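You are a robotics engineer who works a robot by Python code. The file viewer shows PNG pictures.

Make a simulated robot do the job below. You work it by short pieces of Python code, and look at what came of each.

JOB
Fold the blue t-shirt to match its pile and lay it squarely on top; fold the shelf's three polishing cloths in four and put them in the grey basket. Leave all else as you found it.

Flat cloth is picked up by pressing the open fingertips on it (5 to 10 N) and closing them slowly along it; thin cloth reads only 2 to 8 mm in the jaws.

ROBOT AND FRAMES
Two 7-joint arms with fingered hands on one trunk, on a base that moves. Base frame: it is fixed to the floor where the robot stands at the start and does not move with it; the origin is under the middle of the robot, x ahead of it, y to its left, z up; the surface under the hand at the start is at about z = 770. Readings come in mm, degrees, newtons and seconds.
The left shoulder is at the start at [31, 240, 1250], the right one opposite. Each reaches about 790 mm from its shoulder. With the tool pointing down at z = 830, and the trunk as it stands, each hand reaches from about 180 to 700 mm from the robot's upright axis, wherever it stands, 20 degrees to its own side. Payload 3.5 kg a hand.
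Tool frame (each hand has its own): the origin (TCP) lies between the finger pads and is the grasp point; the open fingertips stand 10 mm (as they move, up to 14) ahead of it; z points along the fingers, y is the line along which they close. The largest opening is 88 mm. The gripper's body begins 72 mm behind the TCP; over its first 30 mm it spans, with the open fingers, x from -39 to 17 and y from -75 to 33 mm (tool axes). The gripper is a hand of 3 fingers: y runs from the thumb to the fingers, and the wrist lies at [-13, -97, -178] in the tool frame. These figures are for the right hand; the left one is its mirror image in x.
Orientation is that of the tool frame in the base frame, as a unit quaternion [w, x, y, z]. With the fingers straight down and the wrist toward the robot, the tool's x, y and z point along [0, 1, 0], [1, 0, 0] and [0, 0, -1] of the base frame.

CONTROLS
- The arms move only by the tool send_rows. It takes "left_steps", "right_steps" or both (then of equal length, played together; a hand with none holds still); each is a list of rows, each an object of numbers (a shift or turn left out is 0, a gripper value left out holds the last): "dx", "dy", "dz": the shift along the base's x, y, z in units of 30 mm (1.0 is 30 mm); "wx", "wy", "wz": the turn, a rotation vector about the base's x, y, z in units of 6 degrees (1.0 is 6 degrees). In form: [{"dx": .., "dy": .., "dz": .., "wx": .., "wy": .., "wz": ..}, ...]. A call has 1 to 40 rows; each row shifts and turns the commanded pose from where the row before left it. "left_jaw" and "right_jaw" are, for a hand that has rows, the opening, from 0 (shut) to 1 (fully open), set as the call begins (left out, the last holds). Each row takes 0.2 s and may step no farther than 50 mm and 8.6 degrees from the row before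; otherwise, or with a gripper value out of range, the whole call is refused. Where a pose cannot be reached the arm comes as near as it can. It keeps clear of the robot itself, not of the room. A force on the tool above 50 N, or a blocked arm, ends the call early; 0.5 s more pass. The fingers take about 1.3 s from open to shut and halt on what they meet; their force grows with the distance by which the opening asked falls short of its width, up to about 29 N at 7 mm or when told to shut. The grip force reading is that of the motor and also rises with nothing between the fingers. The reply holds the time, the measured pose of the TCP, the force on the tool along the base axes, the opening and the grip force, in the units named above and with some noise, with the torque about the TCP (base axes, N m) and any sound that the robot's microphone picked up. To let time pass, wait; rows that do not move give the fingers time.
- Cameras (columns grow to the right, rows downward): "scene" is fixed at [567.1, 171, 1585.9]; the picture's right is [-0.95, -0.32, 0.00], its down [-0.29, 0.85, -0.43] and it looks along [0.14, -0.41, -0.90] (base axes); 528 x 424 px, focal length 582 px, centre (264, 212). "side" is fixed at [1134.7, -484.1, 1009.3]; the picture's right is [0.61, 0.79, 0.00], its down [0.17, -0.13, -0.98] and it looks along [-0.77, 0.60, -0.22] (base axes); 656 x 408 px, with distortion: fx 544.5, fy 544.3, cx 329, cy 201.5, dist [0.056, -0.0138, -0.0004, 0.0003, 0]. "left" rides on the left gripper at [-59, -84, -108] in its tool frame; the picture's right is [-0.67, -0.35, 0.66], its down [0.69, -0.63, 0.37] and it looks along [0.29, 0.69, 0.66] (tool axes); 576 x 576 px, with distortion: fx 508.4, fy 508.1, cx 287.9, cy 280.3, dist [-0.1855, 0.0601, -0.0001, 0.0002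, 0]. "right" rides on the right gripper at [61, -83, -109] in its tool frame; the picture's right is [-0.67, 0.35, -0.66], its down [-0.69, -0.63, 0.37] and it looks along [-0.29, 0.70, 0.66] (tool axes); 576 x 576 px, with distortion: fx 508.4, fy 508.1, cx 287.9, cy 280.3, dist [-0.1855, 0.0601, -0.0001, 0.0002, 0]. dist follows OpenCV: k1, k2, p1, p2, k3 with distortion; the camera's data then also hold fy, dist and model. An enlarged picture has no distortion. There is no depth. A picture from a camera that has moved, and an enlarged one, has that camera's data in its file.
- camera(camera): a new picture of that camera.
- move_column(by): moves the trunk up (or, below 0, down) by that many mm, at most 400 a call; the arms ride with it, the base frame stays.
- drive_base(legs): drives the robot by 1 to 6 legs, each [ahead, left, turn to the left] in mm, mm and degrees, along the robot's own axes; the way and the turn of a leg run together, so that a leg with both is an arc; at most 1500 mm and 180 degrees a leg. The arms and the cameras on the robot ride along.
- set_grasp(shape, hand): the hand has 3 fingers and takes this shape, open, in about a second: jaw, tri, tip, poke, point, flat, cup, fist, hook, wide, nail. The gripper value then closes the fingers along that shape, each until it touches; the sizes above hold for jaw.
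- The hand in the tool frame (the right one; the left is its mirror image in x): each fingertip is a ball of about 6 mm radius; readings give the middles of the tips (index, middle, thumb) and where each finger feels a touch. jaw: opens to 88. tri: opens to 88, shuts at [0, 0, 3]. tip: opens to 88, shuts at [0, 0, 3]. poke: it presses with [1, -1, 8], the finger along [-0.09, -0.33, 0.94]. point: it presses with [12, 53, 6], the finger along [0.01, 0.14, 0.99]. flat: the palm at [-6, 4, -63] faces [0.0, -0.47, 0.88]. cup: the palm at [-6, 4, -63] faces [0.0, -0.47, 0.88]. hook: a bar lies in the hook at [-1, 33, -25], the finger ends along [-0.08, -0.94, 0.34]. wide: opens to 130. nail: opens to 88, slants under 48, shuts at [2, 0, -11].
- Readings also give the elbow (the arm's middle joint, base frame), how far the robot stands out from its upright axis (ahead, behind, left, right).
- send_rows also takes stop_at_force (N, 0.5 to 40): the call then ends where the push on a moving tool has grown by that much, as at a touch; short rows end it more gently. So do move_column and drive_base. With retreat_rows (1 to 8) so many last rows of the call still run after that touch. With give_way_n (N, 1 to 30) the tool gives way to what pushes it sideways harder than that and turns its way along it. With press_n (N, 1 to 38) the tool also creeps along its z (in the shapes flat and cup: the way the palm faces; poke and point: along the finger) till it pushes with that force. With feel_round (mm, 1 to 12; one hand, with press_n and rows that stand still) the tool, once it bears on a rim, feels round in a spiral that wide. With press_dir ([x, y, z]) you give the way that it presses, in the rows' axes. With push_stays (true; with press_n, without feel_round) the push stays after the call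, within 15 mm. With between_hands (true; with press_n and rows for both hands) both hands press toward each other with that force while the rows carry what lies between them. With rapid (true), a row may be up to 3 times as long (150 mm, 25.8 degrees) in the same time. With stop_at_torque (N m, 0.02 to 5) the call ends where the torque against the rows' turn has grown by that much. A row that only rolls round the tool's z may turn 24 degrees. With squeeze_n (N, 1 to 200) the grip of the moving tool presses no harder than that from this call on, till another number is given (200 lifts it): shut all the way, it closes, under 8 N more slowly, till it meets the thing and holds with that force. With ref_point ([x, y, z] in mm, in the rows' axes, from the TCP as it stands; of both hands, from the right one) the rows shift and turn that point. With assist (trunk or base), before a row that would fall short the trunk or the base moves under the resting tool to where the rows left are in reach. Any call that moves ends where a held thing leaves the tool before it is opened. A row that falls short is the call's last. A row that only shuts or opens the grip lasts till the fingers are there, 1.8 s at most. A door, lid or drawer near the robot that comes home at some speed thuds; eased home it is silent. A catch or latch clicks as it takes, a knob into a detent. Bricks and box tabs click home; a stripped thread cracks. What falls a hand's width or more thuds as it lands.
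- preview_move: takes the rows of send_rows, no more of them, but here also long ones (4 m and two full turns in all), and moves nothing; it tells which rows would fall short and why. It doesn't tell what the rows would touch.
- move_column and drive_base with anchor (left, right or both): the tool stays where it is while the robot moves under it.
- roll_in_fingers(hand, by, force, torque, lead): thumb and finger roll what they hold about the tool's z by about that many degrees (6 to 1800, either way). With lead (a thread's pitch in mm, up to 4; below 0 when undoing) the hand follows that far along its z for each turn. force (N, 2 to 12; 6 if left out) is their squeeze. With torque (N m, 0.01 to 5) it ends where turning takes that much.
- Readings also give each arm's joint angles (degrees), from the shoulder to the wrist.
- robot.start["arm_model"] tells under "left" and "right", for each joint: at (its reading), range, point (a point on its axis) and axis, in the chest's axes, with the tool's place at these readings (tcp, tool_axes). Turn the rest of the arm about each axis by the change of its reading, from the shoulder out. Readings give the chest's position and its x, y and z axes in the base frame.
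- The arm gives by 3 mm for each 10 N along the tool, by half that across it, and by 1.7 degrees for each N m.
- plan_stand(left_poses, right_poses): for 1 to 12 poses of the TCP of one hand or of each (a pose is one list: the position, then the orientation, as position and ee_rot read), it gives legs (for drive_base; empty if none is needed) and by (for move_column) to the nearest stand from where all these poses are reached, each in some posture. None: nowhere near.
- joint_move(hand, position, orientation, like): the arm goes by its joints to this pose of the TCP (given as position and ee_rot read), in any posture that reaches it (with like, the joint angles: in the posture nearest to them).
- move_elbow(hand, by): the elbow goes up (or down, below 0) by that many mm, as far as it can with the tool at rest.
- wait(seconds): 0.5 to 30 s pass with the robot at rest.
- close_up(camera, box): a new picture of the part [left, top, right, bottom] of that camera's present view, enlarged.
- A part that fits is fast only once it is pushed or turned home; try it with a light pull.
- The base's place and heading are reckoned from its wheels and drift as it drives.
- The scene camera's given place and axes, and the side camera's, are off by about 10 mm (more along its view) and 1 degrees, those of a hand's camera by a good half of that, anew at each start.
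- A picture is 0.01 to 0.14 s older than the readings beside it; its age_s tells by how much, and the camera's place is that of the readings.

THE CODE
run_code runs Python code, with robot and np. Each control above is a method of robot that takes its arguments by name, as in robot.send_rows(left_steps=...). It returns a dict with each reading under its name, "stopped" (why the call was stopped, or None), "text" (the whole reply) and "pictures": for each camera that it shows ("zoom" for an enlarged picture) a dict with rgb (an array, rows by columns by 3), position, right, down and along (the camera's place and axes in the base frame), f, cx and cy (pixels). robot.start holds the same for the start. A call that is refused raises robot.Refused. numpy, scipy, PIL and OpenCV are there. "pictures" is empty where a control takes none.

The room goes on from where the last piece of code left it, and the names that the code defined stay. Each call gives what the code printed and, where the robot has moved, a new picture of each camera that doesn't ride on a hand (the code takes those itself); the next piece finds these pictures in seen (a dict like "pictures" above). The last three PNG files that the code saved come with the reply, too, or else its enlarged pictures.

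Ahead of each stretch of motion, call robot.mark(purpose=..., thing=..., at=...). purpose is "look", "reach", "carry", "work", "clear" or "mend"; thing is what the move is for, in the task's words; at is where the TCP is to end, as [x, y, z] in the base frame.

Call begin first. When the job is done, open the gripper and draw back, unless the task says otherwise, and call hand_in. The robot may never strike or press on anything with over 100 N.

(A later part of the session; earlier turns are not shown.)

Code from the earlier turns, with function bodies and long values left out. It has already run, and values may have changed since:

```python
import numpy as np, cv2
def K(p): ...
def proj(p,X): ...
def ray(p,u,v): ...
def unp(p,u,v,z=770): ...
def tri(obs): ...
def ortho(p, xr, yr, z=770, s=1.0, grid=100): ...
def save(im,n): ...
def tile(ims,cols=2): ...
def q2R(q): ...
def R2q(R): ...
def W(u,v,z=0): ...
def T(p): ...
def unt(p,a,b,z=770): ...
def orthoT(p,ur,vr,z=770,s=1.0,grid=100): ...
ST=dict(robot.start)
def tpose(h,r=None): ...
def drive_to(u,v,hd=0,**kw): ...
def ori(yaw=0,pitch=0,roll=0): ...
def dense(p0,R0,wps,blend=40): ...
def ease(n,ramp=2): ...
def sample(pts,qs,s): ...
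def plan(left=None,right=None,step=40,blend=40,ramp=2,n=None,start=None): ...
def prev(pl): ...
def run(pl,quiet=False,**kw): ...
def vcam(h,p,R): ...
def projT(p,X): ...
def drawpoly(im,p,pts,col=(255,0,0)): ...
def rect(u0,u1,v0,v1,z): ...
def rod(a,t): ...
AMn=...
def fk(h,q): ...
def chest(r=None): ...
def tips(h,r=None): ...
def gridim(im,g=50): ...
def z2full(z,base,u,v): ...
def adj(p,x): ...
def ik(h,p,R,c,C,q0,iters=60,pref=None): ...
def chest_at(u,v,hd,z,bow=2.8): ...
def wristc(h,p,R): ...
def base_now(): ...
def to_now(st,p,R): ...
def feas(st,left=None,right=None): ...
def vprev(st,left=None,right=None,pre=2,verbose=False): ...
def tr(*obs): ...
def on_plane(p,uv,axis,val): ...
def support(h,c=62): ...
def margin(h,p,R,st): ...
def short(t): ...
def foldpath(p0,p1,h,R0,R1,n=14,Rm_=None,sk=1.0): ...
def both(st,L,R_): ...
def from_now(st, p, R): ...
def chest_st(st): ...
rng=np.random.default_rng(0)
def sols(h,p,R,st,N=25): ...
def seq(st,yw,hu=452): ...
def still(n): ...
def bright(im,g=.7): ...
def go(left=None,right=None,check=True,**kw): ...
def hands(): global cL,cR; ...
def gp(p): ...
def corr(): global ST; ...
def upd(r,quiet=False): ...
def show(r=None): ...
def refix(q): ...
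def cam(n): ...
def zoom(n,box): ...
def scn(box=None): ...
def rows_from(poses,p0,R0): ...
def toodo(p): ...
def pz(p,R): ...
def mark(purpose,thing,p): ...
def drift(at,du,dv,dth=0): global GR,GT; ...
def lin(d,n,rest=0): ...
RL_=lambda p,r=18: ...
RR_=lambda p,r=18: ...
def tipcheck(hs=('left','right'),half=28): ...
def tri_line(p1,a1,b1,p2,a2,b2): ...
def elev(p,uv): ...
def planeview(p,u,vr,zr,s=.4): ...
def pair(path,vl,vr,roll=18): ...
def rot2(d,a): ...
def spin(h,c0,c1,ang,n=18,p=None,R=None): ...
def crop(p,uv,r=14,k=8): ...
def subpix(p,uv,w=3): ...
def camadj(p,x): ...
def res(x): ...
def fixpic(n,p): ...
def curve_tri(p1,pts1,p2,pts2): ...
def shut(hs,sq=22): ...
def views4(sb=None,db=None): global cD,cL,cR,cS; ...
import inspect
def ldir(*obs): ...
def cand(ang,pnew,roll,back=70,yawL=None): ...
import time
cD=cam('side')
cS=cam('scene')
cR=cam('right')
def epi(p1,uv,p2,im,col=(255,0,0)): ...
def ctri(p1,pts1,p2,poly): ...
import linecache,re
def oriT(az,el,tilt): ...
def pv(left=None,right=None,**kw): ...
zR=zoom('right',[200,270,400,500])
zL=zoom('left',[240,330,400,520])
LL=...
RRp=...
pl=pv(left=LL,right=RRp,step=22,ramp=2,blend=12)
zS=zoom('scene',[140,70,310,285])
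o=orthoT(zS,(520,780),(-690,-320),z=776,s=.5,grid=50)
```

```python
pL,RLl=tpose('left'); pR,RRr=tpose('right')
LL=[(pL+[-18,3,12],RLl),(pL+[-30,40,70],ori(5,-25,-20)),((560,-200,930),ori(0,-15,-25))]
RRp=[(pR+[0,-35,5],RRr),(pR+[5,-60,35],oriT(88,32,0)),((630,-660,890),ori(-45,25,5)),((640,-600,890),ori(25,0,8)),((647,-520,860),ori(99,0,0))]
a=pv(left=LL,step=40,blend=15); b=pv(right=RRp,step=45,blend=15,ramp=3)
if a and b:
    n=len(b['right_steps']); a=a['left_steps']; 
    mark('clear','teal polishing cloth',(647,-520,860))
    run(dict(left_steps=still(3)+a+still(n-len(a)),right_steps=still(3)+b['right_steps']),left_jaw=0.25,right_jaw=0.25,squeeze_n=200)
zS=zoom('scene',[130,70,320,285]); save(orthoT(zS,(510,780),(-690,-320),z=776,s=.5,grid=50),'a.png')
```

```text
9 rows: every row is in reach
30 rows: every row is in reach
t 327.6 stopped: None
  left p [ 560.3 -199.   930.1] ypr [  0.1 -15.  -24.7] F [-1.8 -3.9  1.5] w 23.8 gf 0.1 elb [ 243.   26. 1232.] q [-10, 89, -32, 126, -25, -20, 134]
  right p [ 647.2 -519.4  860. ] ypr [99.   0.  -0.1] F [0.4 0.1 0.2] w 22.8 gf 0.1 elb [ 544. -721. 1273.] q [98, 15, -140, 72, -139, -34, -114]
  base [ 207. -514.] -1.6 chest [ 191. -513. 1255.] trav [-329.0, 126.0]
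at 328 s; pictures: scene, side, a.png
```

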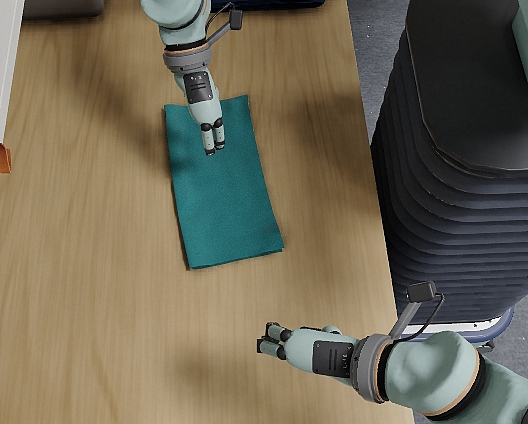

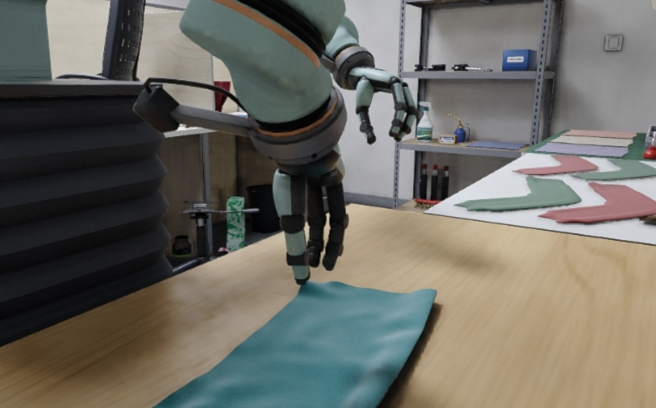

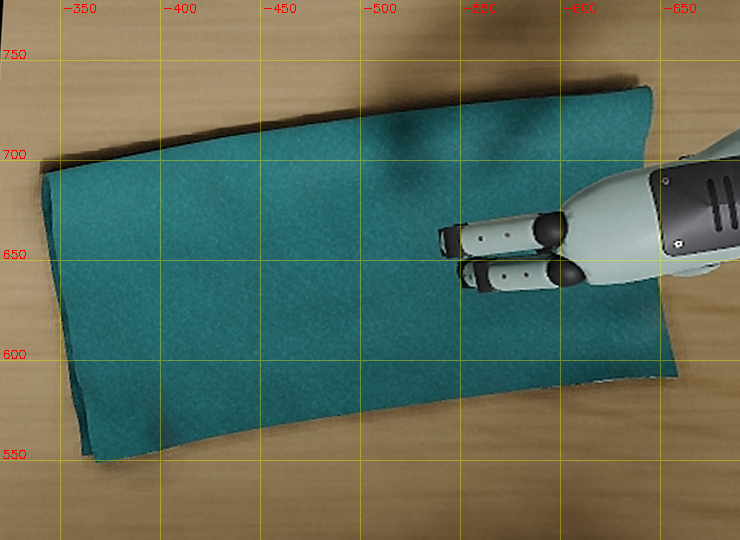

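```python
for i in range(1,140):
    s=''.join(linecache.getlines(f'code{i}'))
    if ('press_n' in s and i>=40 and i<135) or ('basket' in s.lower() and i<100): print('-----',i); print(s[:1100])
cD=cam('side'); zS=zoom('scene',[0,0,150,60]); save(bright(gridim(zS['rgb']),.7),'a.png')
```

```text
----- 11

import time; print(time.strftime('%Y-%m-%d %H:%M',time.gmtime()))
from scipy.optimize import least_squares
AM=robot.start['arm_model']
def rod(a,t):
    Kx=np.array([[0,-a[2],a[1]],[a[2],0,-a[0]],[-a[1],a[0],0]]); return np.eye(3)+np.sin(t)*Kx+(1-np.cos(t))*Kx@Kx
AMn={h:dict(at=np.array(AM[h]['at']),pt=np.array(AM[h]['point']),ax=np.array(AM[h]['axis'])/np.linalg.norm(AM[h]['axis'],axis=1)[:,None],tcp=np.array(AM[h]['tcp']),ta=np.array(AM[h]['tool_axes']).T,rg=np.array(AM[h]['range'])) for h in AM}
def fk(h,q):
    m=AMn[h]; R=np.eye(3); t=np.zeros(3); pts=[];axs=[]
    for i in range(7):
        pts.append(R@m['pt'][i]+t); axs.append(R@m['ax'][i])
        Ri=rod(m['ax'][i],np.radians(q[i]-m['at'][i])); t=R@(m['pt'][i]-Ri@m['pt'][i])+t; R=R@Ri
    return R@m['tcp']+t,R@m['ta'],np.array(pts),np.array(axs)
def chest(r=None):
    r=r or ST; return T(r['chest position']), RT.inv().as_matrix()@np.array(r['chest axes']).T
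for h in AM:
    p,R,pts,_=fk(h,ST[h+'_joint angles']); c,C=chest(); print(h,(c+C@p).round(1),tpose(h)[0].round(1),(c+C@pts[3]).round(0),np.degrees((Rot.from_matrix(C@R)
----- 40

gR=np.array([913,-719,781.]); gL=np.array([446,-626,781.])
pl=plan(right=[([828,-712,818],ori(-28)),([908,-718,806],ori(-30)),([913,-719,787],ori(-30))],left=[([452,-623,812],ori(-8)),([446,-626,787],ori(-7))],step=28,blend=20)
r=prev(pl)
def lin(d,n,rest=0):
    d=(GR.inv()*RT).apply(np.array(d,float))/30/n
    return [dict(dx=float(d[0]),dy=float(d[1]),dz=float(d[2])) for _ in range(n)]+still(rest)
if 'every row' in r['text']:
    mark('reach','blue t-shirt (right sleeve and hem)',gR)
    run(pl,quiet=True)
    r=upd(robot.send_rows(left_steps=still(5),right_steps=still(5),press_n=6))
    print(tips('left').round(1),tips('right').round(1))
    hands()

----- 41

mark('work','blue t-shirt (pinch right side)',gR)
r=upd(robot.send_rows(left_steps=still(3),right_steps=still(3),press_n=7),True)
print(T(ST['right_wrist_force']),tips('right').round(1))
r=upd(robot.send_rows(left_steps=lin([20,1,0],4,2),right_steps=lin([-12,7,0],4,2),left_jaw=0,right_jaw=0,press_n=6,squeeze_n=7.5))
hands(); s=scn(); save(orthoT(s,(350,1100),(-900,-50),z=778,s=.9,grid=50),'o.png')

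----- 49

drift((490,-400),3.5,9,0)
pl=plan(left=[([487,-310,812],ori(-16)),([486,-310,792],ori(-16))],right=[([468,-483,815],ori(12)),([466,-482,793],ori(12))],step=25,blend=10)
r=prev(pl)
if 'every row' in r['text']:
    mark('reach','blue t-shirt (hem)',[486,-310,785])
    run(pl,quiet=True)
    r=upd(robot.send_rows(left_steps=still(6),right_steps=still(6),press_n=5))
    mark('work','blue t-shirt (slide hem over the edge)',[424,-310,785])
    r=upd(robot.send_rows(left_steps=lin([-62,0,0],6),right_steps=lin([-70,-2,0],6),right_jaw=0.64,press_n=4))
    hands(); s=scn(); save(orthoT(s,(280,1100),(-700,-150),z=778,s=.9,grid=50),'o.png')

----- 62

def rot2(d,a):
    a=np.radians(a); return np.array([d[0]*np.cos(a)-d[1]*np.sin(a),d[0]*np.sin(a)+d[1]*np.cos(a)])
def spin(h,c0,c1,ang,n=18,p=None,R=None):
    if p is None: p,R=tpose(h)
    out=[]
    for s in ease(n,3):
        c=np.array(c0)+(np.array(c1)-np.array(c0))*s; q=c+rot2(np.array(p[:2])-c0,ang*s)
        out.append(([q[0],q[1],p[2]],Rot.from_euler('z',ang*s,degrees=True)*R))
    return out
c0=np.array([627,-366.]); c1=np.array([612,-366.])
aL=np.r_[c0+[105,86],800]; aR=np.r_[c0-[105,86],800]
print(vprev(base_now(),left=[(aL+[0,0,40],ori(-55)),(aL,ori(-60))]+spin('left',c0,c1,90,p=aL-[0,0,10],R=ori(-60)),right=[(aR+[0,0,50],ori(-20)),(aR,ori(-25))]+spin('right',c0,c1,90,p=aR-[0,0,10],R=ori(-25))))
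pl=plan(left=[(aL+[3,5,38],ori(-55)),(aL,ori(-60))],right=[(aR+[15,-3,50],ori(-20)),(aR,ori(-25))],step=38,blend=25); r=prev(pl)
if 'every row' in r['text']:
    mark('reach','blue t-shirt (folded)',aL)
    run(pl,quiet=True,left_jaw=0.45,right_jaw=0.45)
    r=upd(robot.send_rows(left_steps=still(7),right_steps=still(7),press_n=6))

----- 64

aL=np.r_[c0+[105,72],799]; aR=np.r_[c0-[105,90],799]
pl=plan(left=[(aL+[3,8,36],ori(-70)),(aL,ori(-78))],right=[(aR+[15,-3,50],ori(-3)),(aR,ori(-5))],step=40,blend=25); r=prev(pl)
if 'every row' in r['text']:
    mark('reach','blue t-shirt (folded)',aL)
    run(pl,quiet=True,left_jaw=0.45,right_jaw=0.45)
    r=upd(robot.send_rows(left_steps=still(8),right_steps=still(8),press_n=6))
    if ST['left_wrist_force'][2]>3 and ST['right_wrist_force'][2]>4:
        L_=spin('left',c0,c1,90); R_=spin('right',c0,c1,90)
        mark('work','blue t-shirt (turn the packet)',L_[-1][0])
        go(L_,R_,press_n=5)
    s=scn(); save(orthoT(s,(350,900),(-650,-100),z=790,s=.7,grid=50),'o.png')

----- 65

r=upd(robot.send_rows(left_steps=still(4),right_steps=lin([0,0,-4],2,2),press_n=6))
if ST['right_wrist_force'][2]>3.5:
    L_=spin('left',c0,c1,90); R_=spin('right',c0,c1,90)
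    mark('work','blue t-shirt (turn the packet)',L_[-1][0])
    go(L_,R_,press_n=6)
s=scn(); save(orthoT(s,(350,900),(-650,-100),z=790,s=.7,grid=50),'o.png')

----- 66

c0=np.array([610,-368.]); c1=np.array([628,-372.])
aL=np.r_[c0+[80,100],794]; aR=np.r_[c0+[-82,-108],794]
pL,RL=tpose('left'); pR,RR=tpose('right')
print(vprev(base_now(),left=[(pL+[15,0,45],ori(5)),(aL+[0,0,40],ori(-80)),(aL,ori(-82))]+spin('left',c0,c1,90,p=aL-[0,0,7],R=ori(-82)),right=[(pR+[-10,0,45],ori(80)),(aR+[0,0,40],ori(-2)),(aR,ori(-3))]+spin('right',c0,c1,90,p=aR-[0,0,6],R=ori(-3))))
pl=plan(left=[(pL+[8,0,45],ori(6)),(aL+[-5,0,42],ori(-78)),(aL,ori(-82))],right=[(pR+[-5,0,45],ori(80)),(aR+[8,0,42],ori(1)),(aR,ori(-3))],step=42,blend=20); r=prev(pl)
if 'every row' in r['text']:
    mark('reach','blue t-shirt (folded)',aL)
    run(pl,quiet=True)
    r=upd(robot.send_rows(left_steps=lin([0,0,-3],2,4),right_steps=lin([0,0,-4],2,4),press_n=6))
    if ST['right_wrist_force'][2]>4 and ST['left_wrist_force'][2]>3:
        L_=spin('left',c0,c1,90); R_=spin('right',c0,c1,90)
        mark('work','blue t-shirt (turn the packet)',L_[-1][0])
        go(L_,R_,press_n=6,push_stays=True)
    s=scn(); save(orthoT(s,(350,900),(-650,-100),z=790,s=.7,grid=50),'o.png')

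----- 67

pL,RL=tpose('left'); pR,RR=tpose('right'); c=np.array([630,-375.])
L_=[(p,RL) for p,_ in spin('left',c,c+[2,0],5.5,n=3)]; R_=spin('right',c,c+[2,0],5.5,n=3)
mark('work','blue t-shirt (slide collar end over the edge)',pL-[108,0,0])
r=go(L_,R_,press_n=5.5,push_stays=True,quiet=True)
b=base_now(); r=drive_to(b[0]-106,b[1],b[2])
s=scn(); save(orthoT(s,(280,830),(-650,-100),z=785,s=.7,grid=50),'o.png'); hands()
at 328 s; pictures: a.png
```

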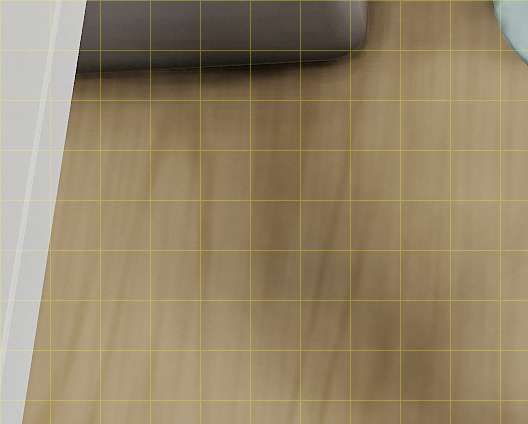

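```python
g=np.array([646,-501,786.]); Rg=ori(98,0,0)
pl=pv(right=[(g+[0,-2,30],Rg),(g,Rg)],step=24,blend=12)
if pl:
    mark('reach','teal polishing cloth',g)
    run(pl,quiet=True,right_jaw=0.55)
    r=upd(robot.send_rows(right_steps=lin([0,0,-2],1,4),press_n=7.5))
    print(tips('right').round(1))
cR=cam('right'); zD=zoom('side',[180,230,460,408]); save(bright(tile([cR['rgb'],zD['rgb']]),.7),'h.png')
```

```text
6 rows: every row is in reach
t 330.6 stopped: None
  left p [ 559.9 -199.   930.1] ypr [  0.1 -15.  -24.7] F [ 0.7 -3.1 -0.1] w 23.8 gf 0.0 elb [ 244.   26. 1232.] q [-10, 89, -32, 126, -24, -20, 134]
  right p [ 645.7 -501.3  781.6] ypr [98.5 -0.1  0.1] F [ 0.4 -0.7  6.3] w 48.4 gf 0.0 elb [ 529. -698. 1189.] q [85, 5, -143, 53, -140, -37, -111]
  base [ 207. -514.] -1.6 chest [ 190. -513. 1255.] trav [-329.0, 126.0]
[[ 636.  -472.6  779.4]
 [ 649.7 -470.2  778.7]
 [ 650.4 -532.   778.4]]
at 331 s; pictures: scene, side, h.png
```

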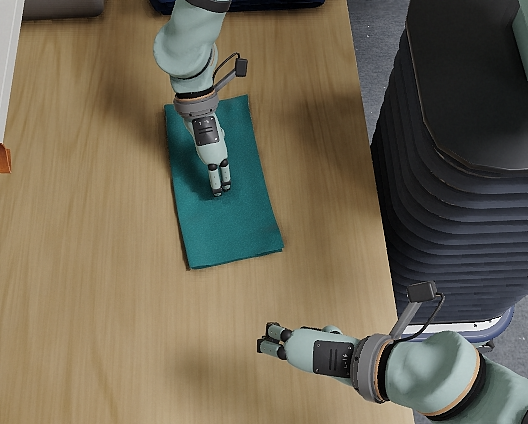

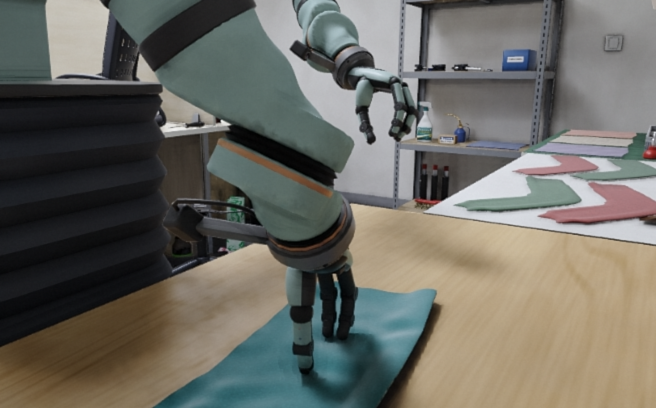

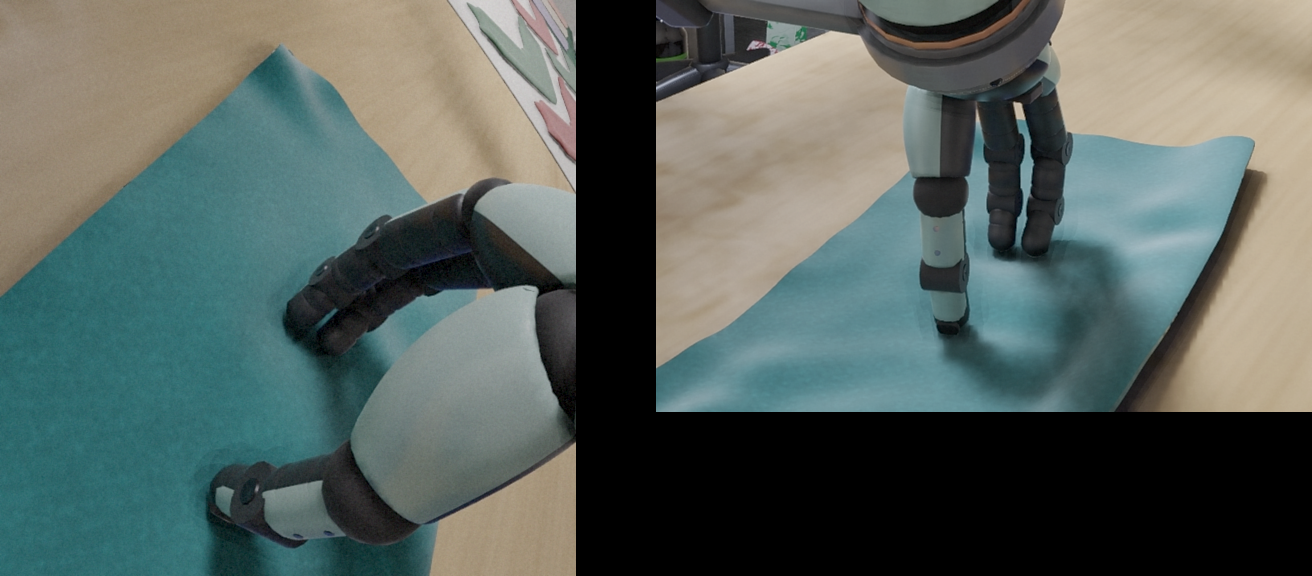

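```python
mark('work','teal polishing cloth',(646,-501,782))
r=upd(robot.send_rows(right_steps=still(10),right_jaw=0,press_n=7,squeeze_n=7.5))
print(np.round(ST['right_fingertips'],1))
cR=cam('right'); zD=zoom('side',[180,230,460,408]); save(bright(tile([cR['rgb'],zD['rgb']]),.7),'h.png')
zS=zoom('scene',[130,70,320,285]); save(orthoT(zS,(510,780),(-690,-320),z=776,s=.5,grid=50),'a.png')
```

```text
t 333.1 stopped: None
  left p [ 560.1 -199.   930.1] ypr [  0.1 -15.  -24.7] F [ 0.5 -1.8  1.2] w 23.8 gf 0.0 elb [ 244.   26. 1232.] q [-10, 89, -32, 126, -24, -20, 134]
  right p [ 645.9 -501.5  781.7] ypr [98.5 -0.   0.1] F [ 1.5 -1.4  4.4] w 2.1 gf 7.6 elb [ 529. -698. 1190.] q [85, 5, -143, 53, -140, -37, -111]
  base [ 207. -514.] -1.6 chest [ 191. -513. 1255.] trav [-329.0, 126.0]
[[  4.5   4.7   3.4]
 [ -9.5   2.2   3.6]
 [ -1.1 -10.3   2.5]]
at 333 s; pictures: scene, side, h.png, a.png
```

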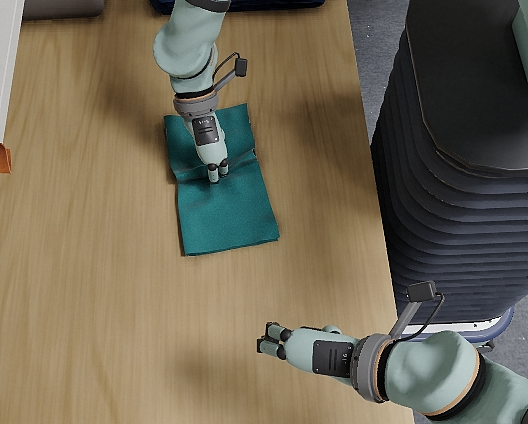

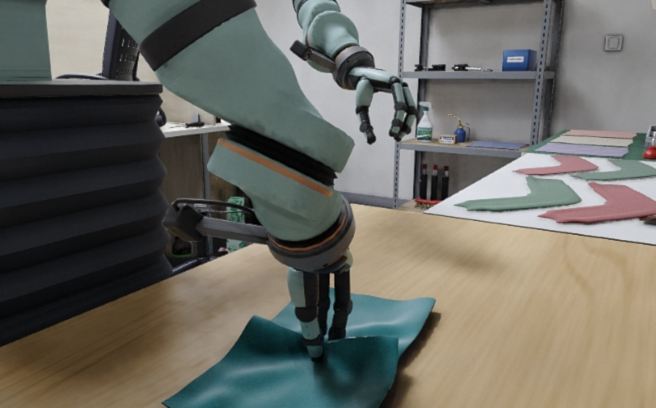

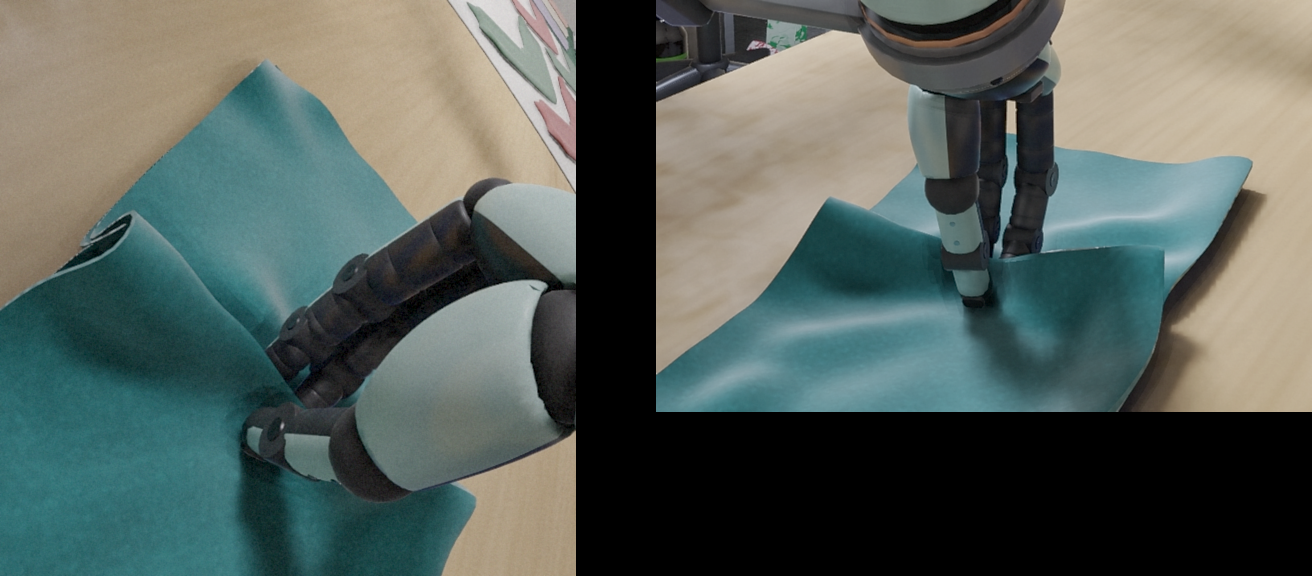

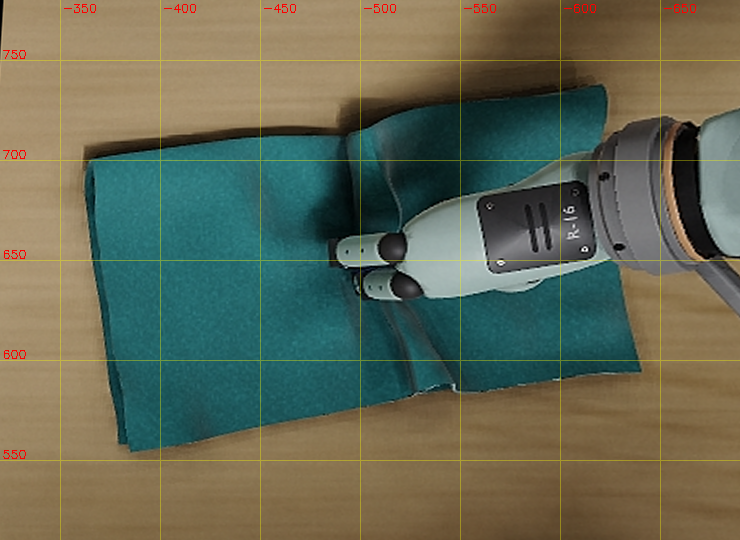

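```python
def bpath(v=-965,u0=1035,u1=905,p0=-30,p1=-10,yaw=0):
    return [((800,v+60,1010),ori(yaw+30,-20,0)),((u0,v,990),ori(yaw,p0,0)),((u0,v,915),ori(yaw,p0,0)),((u1,v,797),ori(yaw,p1,0))]
for st in [(185,-850,39,1254),(185,-800,30,1254),(200,-780,15,1254),(185,-850,50,1254),(160,-850,39,1154),(170,-820,35,1190)]:
    print(st,vprev(st,right=[((646,-520,1000),ori(98,0,0))][:0]+bpath())[:330])
print({k:v for k,v in ST.items() if 'stand' in k or 'out' in k})
```

```text
(185, -850, 39, 1254) right hand would fall short: row 1, 2, 3, 4 (row 1: joint 5 at its end (1 is at the shoulder); short by 47.0 mm and 10.0 degrees; another posture of the arm reaches the last pose; with assist the robot looks for a place from which the rows are in reach)
(185, -800, 30, 1254) right hand would fall short: row 2, 3, 4 (row 2: joint 5 at its end (1 is at the shoulder); short by 191.0 mm and 25.0 degrees; another posture of the arm reaches the last pose; with assist the robot looks for a place from which the rows are in reach)
(200, -780, 15, 1254) right hand would fall short: row 2, 3, 4 (row 2: joint 5 at its end (1 is at the shoulder); short by 146.0 mm and 19.0 degrees; another posture of the arm reaches the last pose; with assist the robot looks for a place from which the rows are in reach)
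(185, -850, 50, 1254) right hand would fall short: row 1, 2, 3, 4 (row 1: joint 5, 7 at its end (1 is at the shoulder); short by 28.0 mm and 6.0 degrees; another posture of the arm reaches the last pose; with assist the robot looks for a place from which the rows are in reach)
(160, -850, 39, 1154) right hand would fall short: row 3, 4 (row 3: joint 5 at its end (1 is at the shoulder); short by 49.0 mm and 0.0 degrees; another posture of the arm reaches the last pose; with assist the robot looks for a place from which the rows are in reach)
(170, -820, 35, 1190) right hand would fall short: row 2, 3, 4 (row 2: joint 5 at its end (1 is at the shoulder); short by 111.0 mm and 15.0 degrees; another posture of the arm reaches the last pose; with assist the robot looks for a place from which the rows are in reach)
{'stands out': [520.0, 250.0, 610.0, 310.0], "left joints allow a turn about the tool's z of": [270.0, -80.0], "right joints allow a turn about the tool's z of": [50.0, -20.0]}
at 333 s; pictures: scene, side
```

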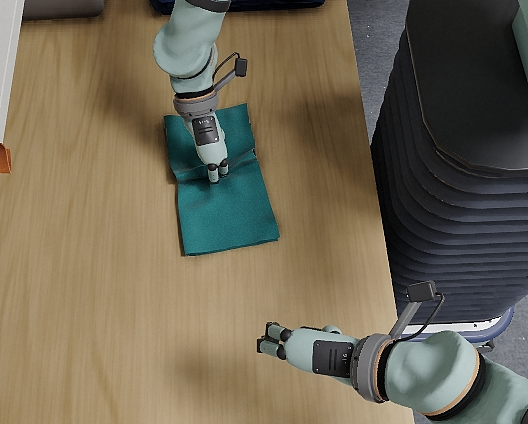

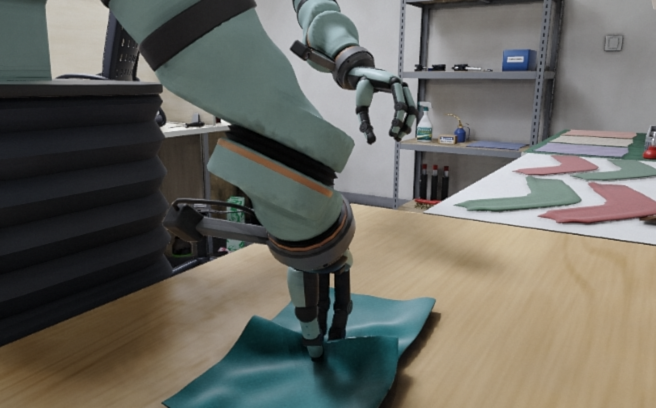

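```python
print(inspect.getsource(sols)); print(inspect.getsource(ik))
st=(185,-850,39,1254)
for p_,R_ in bpath():
    s=sols('right',np.array(p_,float),R_,st,N=30); print(p_); print(np.round(s).astype(int) if not isinstance(s,list) else [np.round(x).astype(int).tolist() for x in s][:14])
```

```text
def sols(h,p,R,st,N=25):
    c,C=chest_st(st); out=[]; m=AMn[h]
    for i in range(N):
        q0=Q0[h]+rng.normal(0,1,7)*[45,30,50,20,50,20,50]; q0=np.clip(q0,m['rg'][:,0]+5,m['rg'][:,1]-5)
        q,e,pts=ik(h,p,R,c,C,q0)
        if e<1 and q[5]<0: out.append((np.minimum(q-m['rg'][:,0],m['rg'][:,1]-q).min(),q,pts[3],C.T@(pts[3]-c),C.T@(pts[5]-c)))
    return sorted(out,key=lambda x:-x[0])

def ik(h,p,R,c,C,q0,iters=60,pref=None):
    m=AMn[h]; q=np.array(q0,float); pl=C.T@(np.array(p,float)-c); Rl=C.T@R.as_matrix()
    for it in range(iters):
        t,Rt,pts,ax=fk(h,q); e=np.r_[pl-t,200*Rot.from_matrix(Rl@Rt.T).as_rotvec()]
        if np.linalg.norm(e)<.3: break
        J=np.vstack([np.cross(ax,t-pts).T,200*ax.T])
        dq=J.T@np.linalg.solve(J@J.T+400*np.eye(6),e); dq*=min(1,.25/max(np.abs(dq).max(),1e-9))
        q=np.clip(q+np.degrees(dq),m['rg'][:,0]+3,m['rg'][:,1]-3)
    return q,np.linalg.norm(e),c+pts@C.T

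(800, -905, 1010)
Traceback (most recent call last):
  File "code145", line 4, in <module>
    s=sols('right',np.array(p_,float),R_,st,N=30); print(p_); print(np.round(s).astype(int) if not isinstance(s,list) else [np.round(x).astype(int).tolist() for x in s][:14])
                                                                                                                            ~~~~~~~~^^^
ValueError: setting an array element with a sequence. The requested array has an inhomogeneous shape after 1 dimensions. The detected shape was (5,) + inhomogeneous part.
at 333 s; pictures: none, as the robot has not moved
```

```python
def sols2(h,p,R,st,N=40):
    c,C=chest_st(st); out=[]; m=AMn[h]
    for i in range(N):
        q0=np.array([40,30,-50,70,0,0,0])+rng.normal(0,1,7)*[45,25,60,20,90,70,90]; q0=np.clip(q0,m['rg'][:,0]+5,m['rg'][:,1]-5)
        q,e,pts=ik(h,p,R,c,C,q0)
        if e<1: out.append((np.minimum(q-m['rg'][:,0],m['rg'][:,1]-q).min(),q,pts[3]))
    return out
for p_,R_ in bpath()[1:]:
    s=sols2('right',np.array(p_,float),R_,st); print(p_,len(s))
    for x in sorted(s,key=lambda x:(x[1][5]>0,x[1][2]))[::2]: print('  ',round(x[0]),x[1].round().astype(int).tolist(),x[2].round())
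```

```text
(1035, -965, 990) 20
   57 [52, 74, -74, 65, 20, -41, 115] [  644. -1116.  1220.]
   62 [35, 66, -38, 64, 19, -44, 91] [  625. -1126.  1163.]
   62 [31, 62, -27, 64, 18, -44, 83] [  618. -1123.  1143.]
   62 [28, 54, -11, 64, 16, -45, 69] [  607. -1109.  1110.]
   62 [28, 53, -8, 64, 16, -45, 67] [  605. -1106.  1105.]
   62 [28, 40, 13, 64, 11, -46, 46] [  590. -1067.  1068.]
   61 [29, 38, 16, 64, 10, -46, 42] [  588. -1058.  1063.]
   48 [35, 25, 39, 64, 5, -45, 17] [ 579. -996. 1049.]
   43 [40, 20, 49, 64, 3, -44, 6] [ 578. -967. 1052.]
   26 [78, 17, 121, 65, 2, -35, -78] [ 617. -860. 1188.]
(1035, -965, 915) 16
   31 [59, 64, -100, 51, 9, -35, 141] [  653. -1067.  1197.]
   49 [40, 61, -55, 51, 5, -35, 110] [  631. -1093.  1146.]
   48 [30, 48, -14, 50, 0, -33, 76] [  603. -1081.  1088.]
   48 [29, 40, 3, 50, -2, -31, 58] [  591. -1061.  1067.]
   48 [30, 35, 16, 50, -2, -30, 45] [  584. -1042.  1055.]
   48 [33, 27, 34, 50, -3, -28, 23] [  578. -1008.  1047.]
   42 [41, 19, 58, 51, 0, -26, -7] [ 577. -961. 1052.]
   38 [52, 15, 85, 51, 6, -25, -43] [ 587. -918. 1080.]
(905, -965, 797) 15
   19 [64, 62, -123, 69, 21, -37, 153] [  656. -1058.  1203.]
   48 [43, 66, -84, 69, 24, -41, 124] [  631. -1112.  1162.]
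   53 [39, 66, -77, 69, 25, -42, 119] [  625. -1119.  1153.]
   66 [24, 60, -47, 68, 25, -46, 99] [  593. -1136.  1108.]
   65 [13, 42, -9, 68, 19, -50, 68] [  541. -1117.  1036.]
   61 [13, 38, -4, 68, 18, -50, 63] [  533. -1109.  1026.]
   35 [21, 12, 40, 68, 7, -50, 19] [ 494. -999.  986.]
   27 [29, 4, 58, 69, 3, -48, 1] [ 495. -949.  994.]
at 333 s; pictures: none, as the robot has not moved
```

```python
def flipbest(p,R,st):
    c,C=chest_st(st); m=AMn['right']; best=None
    for q3 in (-140,-120,-100,-75,-50):
        q0=np.array([55,62,q3,62,-150,38,-40.]); q,e,pts=ik('right',p,R,c,C,q0,iters=80)
        mg=np.minimum(q-m['rg'][:,0],m['rg'][:,1]-q).min()
        if e<1 and (best is None or mg>best[0]): best=(round(mg),q.round().astype(int).tolist())
    return best
for hd in (20,39):
  st=(185,-850 if hd>30 else -800,hd,1254)
  for yaw in (0,20,40):
    for roll in (0,15):
        print(hd,yaw,roll,flipbest((1030,-965,915),ori(yaw,-30,roll),st),flipbest((905,-965,797),ori(yaw,-10,roll),st))
```

```text
20 0 0 None (7, [61, 42, -105, 43, -157, 23, -84])
20 0 15 None (9, [54, 44, -89, 38, -155, 5, -82])
20 20 0 None (12, [60, 42, -106, 35, -152, -2, -89])
20 20 15 None None
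20 40 0 None None
20 40 15 None None
39 0 0 None None
39 0 15 (3, [26, 46, -1, 48, -161, 16, -147]) None
39 20 0 (3, [33, 60, -39, 45, -161, 3, -122]) (3, [22, 62, -47, 65, -161, 22, -122])
39 20 15 (3, [43, 56, -58, 20, -161, -31, -84]) (3, [30, 66, -66, 55, -161, -6, -86])
39 40 0 None (3, [36, 67, -76, 54, -161, -10, -101])
39 40 15 None (10, [40, 58, -85, 30, -154, -42, -77])
at 333 s; pictures: none, as the robot has not moved
```

```python
g=np.array([646,-501,782.])
for pos in [(620,-640,990),(580,-680,990),(600,-700,1020),(560,-720,960)]:
    P=[((646,-505,900),ori(98,0,0)),((640,-540,985),ori(80,0,0)),(pos,ori(20,0,0))]+[(pos,ori(y,0,0)) for y in range(-40,-401,-60)]
    t=robot.preview_move(right_steps=rows_from(P,*tpose('right')))['text']; print(pos,t.split('\n')[0][:300])
c,C=chest()
q0=np.array(ST['right_joint angles'],float); qa,e,_=ik('right',(640,-540,1000),ori(90,0,0),c,C,q0); print(qa.round(),e)
for tgt,Rt_,qi in [((680,-760,1020),ori(-39,-15,0),[28,54,-11,90,16,-70,69]),((680,-760,1020),ori(0,-15,0),[28,54,-11,90,16,-70,40]),((680,-700,1020),ori(30,-15,0),[28,30,20,90,16,-70,0])]:
    qb,e,_=ik('right',tgt,Rt_,c,C,qi); print(qb.round(),e)
    for s in np.linspace(0,1,9):
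        t,Rt,pts,_=fk('right',qa+(qb-qa)*s); Rw=C@Rt; print('   ',(c+C@t).round(),'tilt',round(np.degrees(np.arccos(-Rw[2,2]))),'y',Rw[:,1].round(2),'elb',(c+C@pts[3]).round())
```

```text
(620, -640, 990) right hand would fall short: row 9, 10 (row 9: joint 5, 7 at its end (1 is at the shoulder); short by 2.0 mm and 18.0 degrees; another posture of the arm reaches the last pose; with assist the robot looks for a place from which the rows are in reach)
(580, -680, 990) right hand would fall short: row 3, 4, 5, 9, 10 (row 3: joint 5 at its end (1 is at the shoulder); short by 4.0 mm and 2.0 degrees; another posture of the arm reaches the last pose; with assist the robot looks for a place from which the rows are in reach)
(600, -700, 1020) right hand would fall short: row 9, 10 (row 9: joint 5, 7 at its end (1 is at the shoulder); short by 2.0 mm and 10.0 degrees; another posture of the arm reaches the last pose; with assist the robot looks for a place from which the rows are in reach)
(560, -720, 960) right hand would fall short: row 3, 4, 5, 6, 7, 8, 9, 10 (row 3: joint 5 at its end (1 is at the shoulder); short by 18.0 mm and 6.0 degrees; another posture of the arm reaches the last pose; with assist the robot looks for a place from which the rows are in reach)
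[ 120.   28. -141.   95. -135.  -29. -108.] 0.07637493901453851
[  25.   11.  -15.  118.   20. -131.   93.] 0.07768624887515602
code148:10: RuntimeWarning: invalid value encountered in arccos
  t,Rt,pts,_=fk('right',qa+(qb-qa)*s); Rw=C@Rt; print('   ',(c+C@t).round(),'tilt',round(np.degrees(np.arccos(-Rw[2,2]))),'y',Rw[:,1].round(2),'elb',(c+C@pts[3]).round())
Traceback (most recent call last):
  File "code148", line 10, in <module>
    t,Rt,pts,_=fk('right',qa+(qb-qa)*s); Rw=C@Rt; print('   ',(c+C@t).round(),'tilt',round(np.degrees(np.arccos(-Rw[2,2]))),'y',Rw[:,1].round(2),'elb',(c+C@pts[3]).round())
                                                                                     ~~~~~^^^^^^^^^^^^^^^^^^^^^^^^^^^^^^^^^
ValueError: cannot convert float NaN to integer
at 333 s; pictures: scene, side
```

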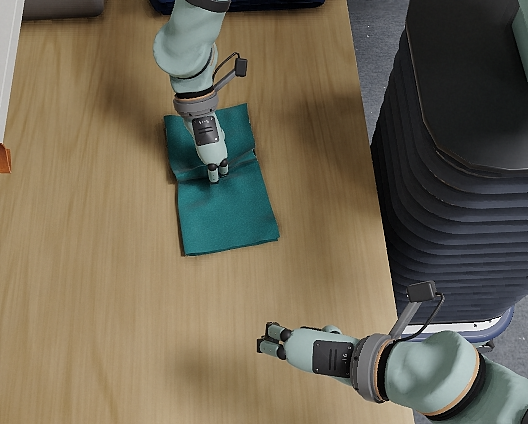

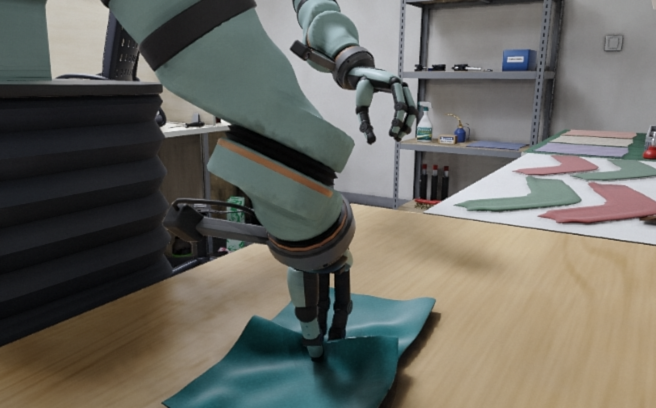

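```python
for tgt,Rt_,qi in [((680,-760,1020),ori(-39,-15,0),[28,54,-11,90,16,-70,69]),((720,-760,1020),ori(0,-25,0),[28,54,-11,90,16,-70,40]),((720,-700,1020),ori(30,-25,0),[28,30,20,90,16,-70,0])]:
    qb,e,_=ik('right',tgt,Rt_,c,C,qi); print(qb.round(),e)
    for s in np.linspace(0,1,9):
        t,Rt,pts,_=fk('right',qa+(qb-qa)*s); Rw=C@Rt; print('   ',(c+C@t).round(),'tilt',round(np.degrees(np.arccos(min(1,-Rw[2,2])))),'x',Rw[:,0].round(2),'y',Rw[:,1].round(2),'elb',(c+C@pts[3]).round())
# flipped-branch search
best=[]
for hd,bv in [(10,-760),(20,-800),(30,-850),(39,-850),(30,-780),(20,-720),(45,-900)]:
  for cz in (1254,1194):
    st=(200 if hd<=15 else 185,bv,hd,cz)
    if cz<1250: st=(st[0]-20,)+st[1:]
    for yaw in (0,20,35):
      for roll in (-12,0,12):
        d=np.array([np.cos(np.radians(yaw)),np.sin(np.radians(yaw)),0]); c0=np.array([962,-975,0.])
        a=flipbest(c0+d*60+[0,0,915],ori(yaw,-38,roll),st)
        if not a: continue
        b=flipbest(c0-d*62+[0,0,797],ori(yaw,-8,roll),st)
        if b: best.append((min(a[0],b[0]),st,yaw,roll,a,b))
for x in sorted(best,key=lambda x:-x[0])[:12]: print(x)
```

```text
[  25.   11.  -15.  118.   20. -131.   93.] 0.07768624887515602
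    [ 640. -540. 1000.] tilt 0 x [-1.  0. -0.] y [0. 1. 0.] elb [ 517. -750. 1404.]
    [ 519. -415. 1039.] tilt 48 x [-0.69  0.11  0.72] y [0.36 0.91 0.2 ] elb [ 537. -752. 1345.]
    [ 470. -347. 1155.] tilt 98 x [ 0.08 -0.12  0.99] y [0.58 0.82 0.06] elb [ 545. -755. 1284.]
    [ 507. -352. 1270.] tilt 147 x [ 0.75 -0.39  0.54] y [ 0.51  0.85 -0.1 ] elb [ 541. -761. 1224.]
    [ 595. -417. 1323.] tilt 165 x [ 0.91 -0.34 -0.25] y [0.36 0.93 0.04] elb [ 526. -767. 1166.]
    [ 681. -511. 1296.] tilt 121 x [ 0.64  0.06 -0.77] y [0.39 0.84 0.39] elb [ 501. -775. 1113.]
    [ 726. -606. 1215.] tilt 79 x [ 0.36  0.57 -0.74] y [0.61 0.46 0.64] elb [ 465. -782. 1065.]
    [ 723. -689. 1114.] tilt 44 x [ 0.37  0.86 -0.36] y [ 0.81 -0.1   0.58] elb [ 421. -789. 1023.]
    [ 680. -760. 1020.] tilt 15 x [ 0.63  0.78 -0.  ] y [ 0.75 -0.61  0.26] elb [ 367. -795.  990.]
[ 19.  32. -14. 119.  31. -79.  54.] 0.013755086050523514
    [ 640. -540. 1000.] tilt 0 x [-1.  0. -0.] y [0. 1. 0.] elb [ 517. -750. 1404.]
    [ 550. -425. 1032.] tilt 45 x [-0.71  0.21  0.67] y [0.45 0.87 0.19] elb [ 536. -766. 1345.]
    [ 527. -358. 1125.] tilt 90 x [0.02 0.02 1.  ] y [ 0.73  0.68 -0.03] elb [ 543. -784. 1284.]
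    [ 575. -358. 1217.] tilt 133 x [ 0.68 -0.35  0.64] y [ 0.67  0.66 -0.35] elb [ 536. -803. 1225.]
    [ 661. -418. 1256.] tilt 154 x [ 0.85 -0.51 -0.15] y [ 0.42  0.81 -0.41] elb [ 518. -824. 1169.]
    [ 737. -510. 1230.] tilt 124 x [ 0.51 -0.26 -0.82] y [ 0.28  0.95 -0.12] elb [ 487. -845. 1118.]
    [ 772. -607. 1160.] tilt 86 x [ 0.05  0.29 -0.96] y [0.41 0.87 0.28] elb [ 446. -866. 1073.]
    [ 762. -691. 1082.] tilt 50 x [-0.15  0.8  -0.58] y [0.7  0.5  0.51] elb [ 394. -885. 1038.]
    [ 720. -760. 1020.] tilt 25 x [0. 1. 0.] y [0.91 0.   0.42] elb [ 334. -902. 1014.]
[ 21.   4.   9. 112.  60. -89.  -0.] 0.1311687272099731
    [ 640. -540. 1000.] tilt 0 x [-1.  0. -0.] y [0. 1. 0.] elb [ 517. -750. 1404.]
    [ 533. -391. 1045.] tilt 44 x [-0.77  0.1   0.64] y [0.36 0.89 0.29] elb [ 538. -747. 1342.]
    [ 496. -308. 1166.] tilt 91 x [-0.13 -0.14  0.98] y [0.7  0.69 0.2 ] elb [ 545. -746. 1279.]
    [ 547. -307. 1285.] tilt 136 x [ 0.52 -0.51  0.69] y [ 0.78  0.61 -0.13] elb [ 540. -749. 1217.]
    [ 651. -373. 1333.] tilt 159 x [ 0.73 -0.67 -0.08] y [ 0.61  0.71 -0.34] elb [ 524. -753. 1158.]
    [ 745. -468. 1292.] tilt 123 x [ 0.42 -0.44 -0.79] y [ 0.41  0.87 -0.26] elb [ 496. -759. 1103.]
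    [ 788. -559. 1196.] tilt 81 x [-0.13  0.09 -0.99] y [0.39 0.92 0.03] elb [ 457. -765. 1054.]
    [ 773. -634. 1094.] tilt 44 x [-0.49  0.61 -0.62] y [0.56 0.77 0.31] elb [ 408. -771. 1011.]
    [ 720. -700. 1020.] tilt 25 x [-0.5   0.87  0.  ] y [0.79 0.45 0.42] elb [ 348. -774.  978.]
(3, (185, -850, 30, 1254), 20, 0, (3, [41, 42, -27, 35, -161, -4, -141]), (6, [49, 59, -88, 54, -158, 10, -98]))
(3, (185, -850, 30, 1254), 35, -12, (3, [41, 44, -34, 36, -161, -8, -144]), (3, [48, 59, -87, 52, -161, 6, -112]))
(3, (165, -850, 30, 1194), 20, 0, (3, [46, 50, -38, 40, -161, 2, -132]), (23, [60, 65, -99, 60, -141, 10, -108]))
(3, (165, -850, 30, 1194), 20, 12, (3, [55, 48, -59, 20, -161, -25, -95]), (27, [63, 63, -111, 52, -137, -12, -85]))
(3, (165, -850, 30, 1194), 35, -12, (3, [46, 52, -44, 42, -161, -3, -136]), (15, [61, 65, -102, 58, -149, 5, -113]))
(3, (165, -850, 30, 1194), 35, 0, (3, [56, 49, -63, 21, -161, -29, -101]), (20, [64, 61, -116, 47, -144, -18, -90]))
(3, (185, -850, 39, 1254), 20, 0, (3, [22, 48, -9, 51, -161, 3, -149]), (3, [28, 69, -63, 64, -161, 15, -107]))
(3, (185, -850, 39, 1254), 20, 12, (3, [29, 56, -31, 39, -161, -18, -112]), (10, [31, 69, -73, 56, -154, -6, -90]))
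(3, (185, -850, 39, 1254), 35, -12, (3, [23, 51, -16, 52, -161, -2, -151]), (3, [27, 68, -61, 62, -161, 11, -124]))
(3, (185, -850, 39, 1254), 35, 0, (3, [31, 58, -37, 40, -161, -22, -117]), (12, [37, 69, -83, 52, -152, -12, -102]))
(3, (165, -850, 39, 1194), 20, 0, (3, [26, 57, -17, 55, -161, 9, -140]), (10, [42, 78, -80, 70, -154, 14, -101]))
(3, (165, -850, 39, 1194), 20, 12, (3, [33, 64, -39, 44, -161, -14, -105]), (24, [45, 77, -90, 62, -140, -7, -93]))
at 333 s; pictures: none, as the robot has not moved
```

```python
def yawpath(pts):
    out=[]
    for (p0,y0,t0),(p1,y1,t1) in zip(pts[:-1],pts[1:]):
        n=int(max(1,np.ceil(abs(y1-y0)/22)))
        for s in np.arange(1,n+1)/n: out.append((np.array(p0)+(np.array(p1)-np.array(p0))*s,ori(y0+(y1-y0)*s,t0+(t1-t0)*s,0)))
    return out
for mid,end in [((600,-690,1000),(720,-720,1020)),((600,-690,1000),(760,-700,1040)),((620,-640,990),(740,-640,1000)),((600,-690,1060),(740,-760,1080)),((600,-690,1000),(700,-600,1000))]:
    P=yawpath([((646,-501,782),98,0),((646,-510,960),98,0),((630,-590,990),20,0),(mid,-100,0),(mid,-240,0),(end,-390,-20)])
    t=robot.preview_move(right_steps=rows_from(P,*tpose('right')))['text']; print(len(P),mid,end,t.split('\n')[0][:300])
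```

```text
25 (600, -690, 1000) (720, -720, 1020) right hand would fall short: row 23, 24, 25 (row 23: joint 5, 7 at its end (1 is at the shoulder); short by 11.0 mm and 14.0 degrees; another posture of the arm reaches the last pose; with assist the robot looks for a place from which the rows are in reach)
25 (600, -690, 1000) (760, -700, 1040) right hand would fall short: row 23, 24, 25 (row 23: joint 5, 7 at its end (1 is at the shoulder); short by 14.0 mm and 14.0 degrees; another posture of the arm reaches the last pose; with assist the robot looks for a place from which the rows are in reach)
25 (620, -640, 990) (740, -640, 1000) right hand would fall short: row 23, 24, 25 (row 23: joint 5, 7 at its end (1 is at the shoulder); short by 16.0 mm and 21.0 degrees; another posture of the arm reaches the last pose; with assist the robot looks for a place from which the rows are in reach)
25 (600, -690, 1060) (740, -760, 1080) right hand would fall short: row 23, 24, 25 (row 23: joint 5, 7 at its end (1 is at the shoulder); short by 6.0 mm and 8.0 degrees; another posture of the arm reaches the last pose; with assist the robot looks for a place from which the rows are in reach)
25 (600, -690, 1000) (700, -600, 1000) right hand would fall short: row 23, 24, 25 (row 23: joint 5, 7 at its end (1 is at the shoulder); short by 21.0 mm and 23.0 degrees; another posture of the arm reaches the last pose; with assist the robot looks for a place from which the rows are in reach)
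at 333 s; pictures: scene, side
```

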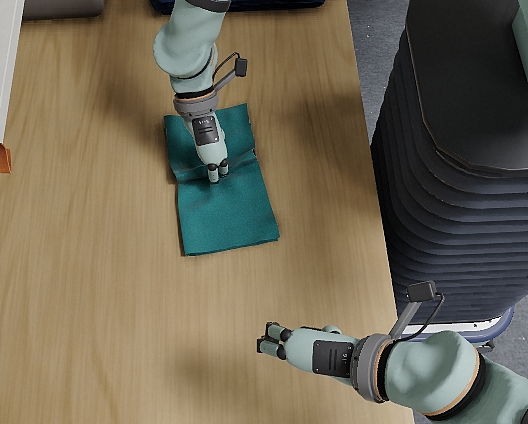

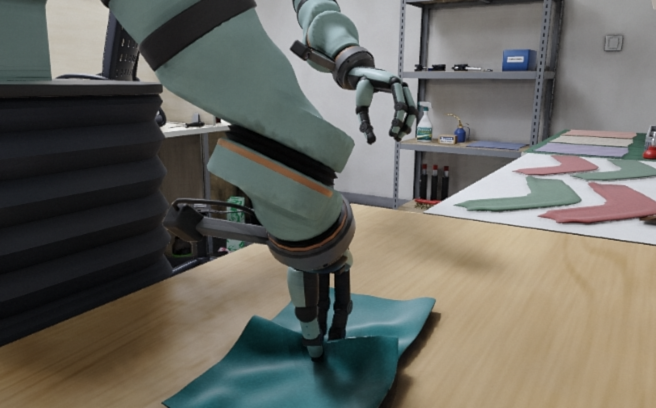

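```python
rng2=np.random.default_rng(3); ok=[]; t0=time.time(); stats={}
for k in range(160):
    a=(rng2.uniform(580,700),rng2.uniform(-700,-540),rng2.uniform(980,1150))
    b=(rng2.uniform(540,700),rng2.uniform(-800,-560),rng2.uniform(980,1250))
    c_=(rng2.uniform(560,720),rng2.uniform(-800,-560),rng2.uniform(980,1250))
    end=(rng2.uniform(660,760),rng2.uniform(-800,-620),rng2.uniform(1000,1200))
    pts=[((646,-501,782),98,0),((646,-510,960),98,0),(a,0,0),(b,-130,0),(c_,-260,0),(end,-385,-20)]
    P=yawpath(pts)
    t=robot.preview_move(right_steps=rows_from(P,*tpose('right')))['text']
    if 'every row' in t:
        L=sum(np.linalg.norm(np.array(x[0])-y[0]) for x,y in zip(pts[1:-1],pts[2:])); ok.append((L,pts))
    else:
        m=re.search(r'\(row (\d+): ([^;(]*)',t); stats[m.groups()]=stats.get(m.groups(),0)+1
    if time.time()-t0>100: break
print(k,len(ok),stats)
for L,pts in sorted(ok,key=lambda x:x[0])[:8]: print(round(L),[np.round(p[0]).tolist() for p in pts[2:]])
```

```text
130 57 {('22', 'joint 3, 7 at its end '): 14, ('22', 'joint 5, 7 at its end '): 40, ('21', 'joint 3, 7 at its end '): 12, ('21', 'joint 3 at its end '): 1, ('23', 'joint 5, 7 at its end '): 3, ('5', 'joint 5 at its end '): 1, ('22', 'joint 3 at its end '): 2, ('6', 'joint 5 at its end '): 1}
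401 [[687.0, -668.0, 1051.0], [654.0, -623.0, 1102.0], [662.0, -639.0, 1075.0], [725.0, -696.0, 1139.0]]
453 [[602.0, -563.0, 1038.0], [607.0, -737.0, 1180.0], [672.0, -708.0, 1117.0], [700.0, -697.0, 1119.0]]
454 [[616.0, -581.0, 1103.0], [575.0, -601.0, 1158.0], [669.0, -603.0, 1096.0], [736.0, -642.0, 1020.0]]
467 [[694.0, -565.0, 1106.0], [670.0, -603.0, 1049.0], [637.0, -718.0, 1051.0], [717.0, -743.0, 1124.0]]
483 [[685.0, -584.0, 998.0], [612.0, -618.0, 1130.0], [569.0, -617.0, 1091.0], [682.0, -737.0, 1021.0]]
497 [[644.0, -575.0, 1089.0], [696.0, -686.0, 1210.0], [691.0, -659.0, 1117.0], [703.0, -684.0, 1039.0]]
502 [[616.0, -584.0, 1088.0], [551.0, -728.0, 1025.0], [639.0, -709.0, 1023.0], [713.0, -681.0, 1068.0]]
521 [[645.0, -571.0, 1029.0], [602.0, -592.0, 985.0], [642.0, -772.0, 984.0], [749.0, -680.0, 1093.0]]
at 333 s; pictures: scene, side
```

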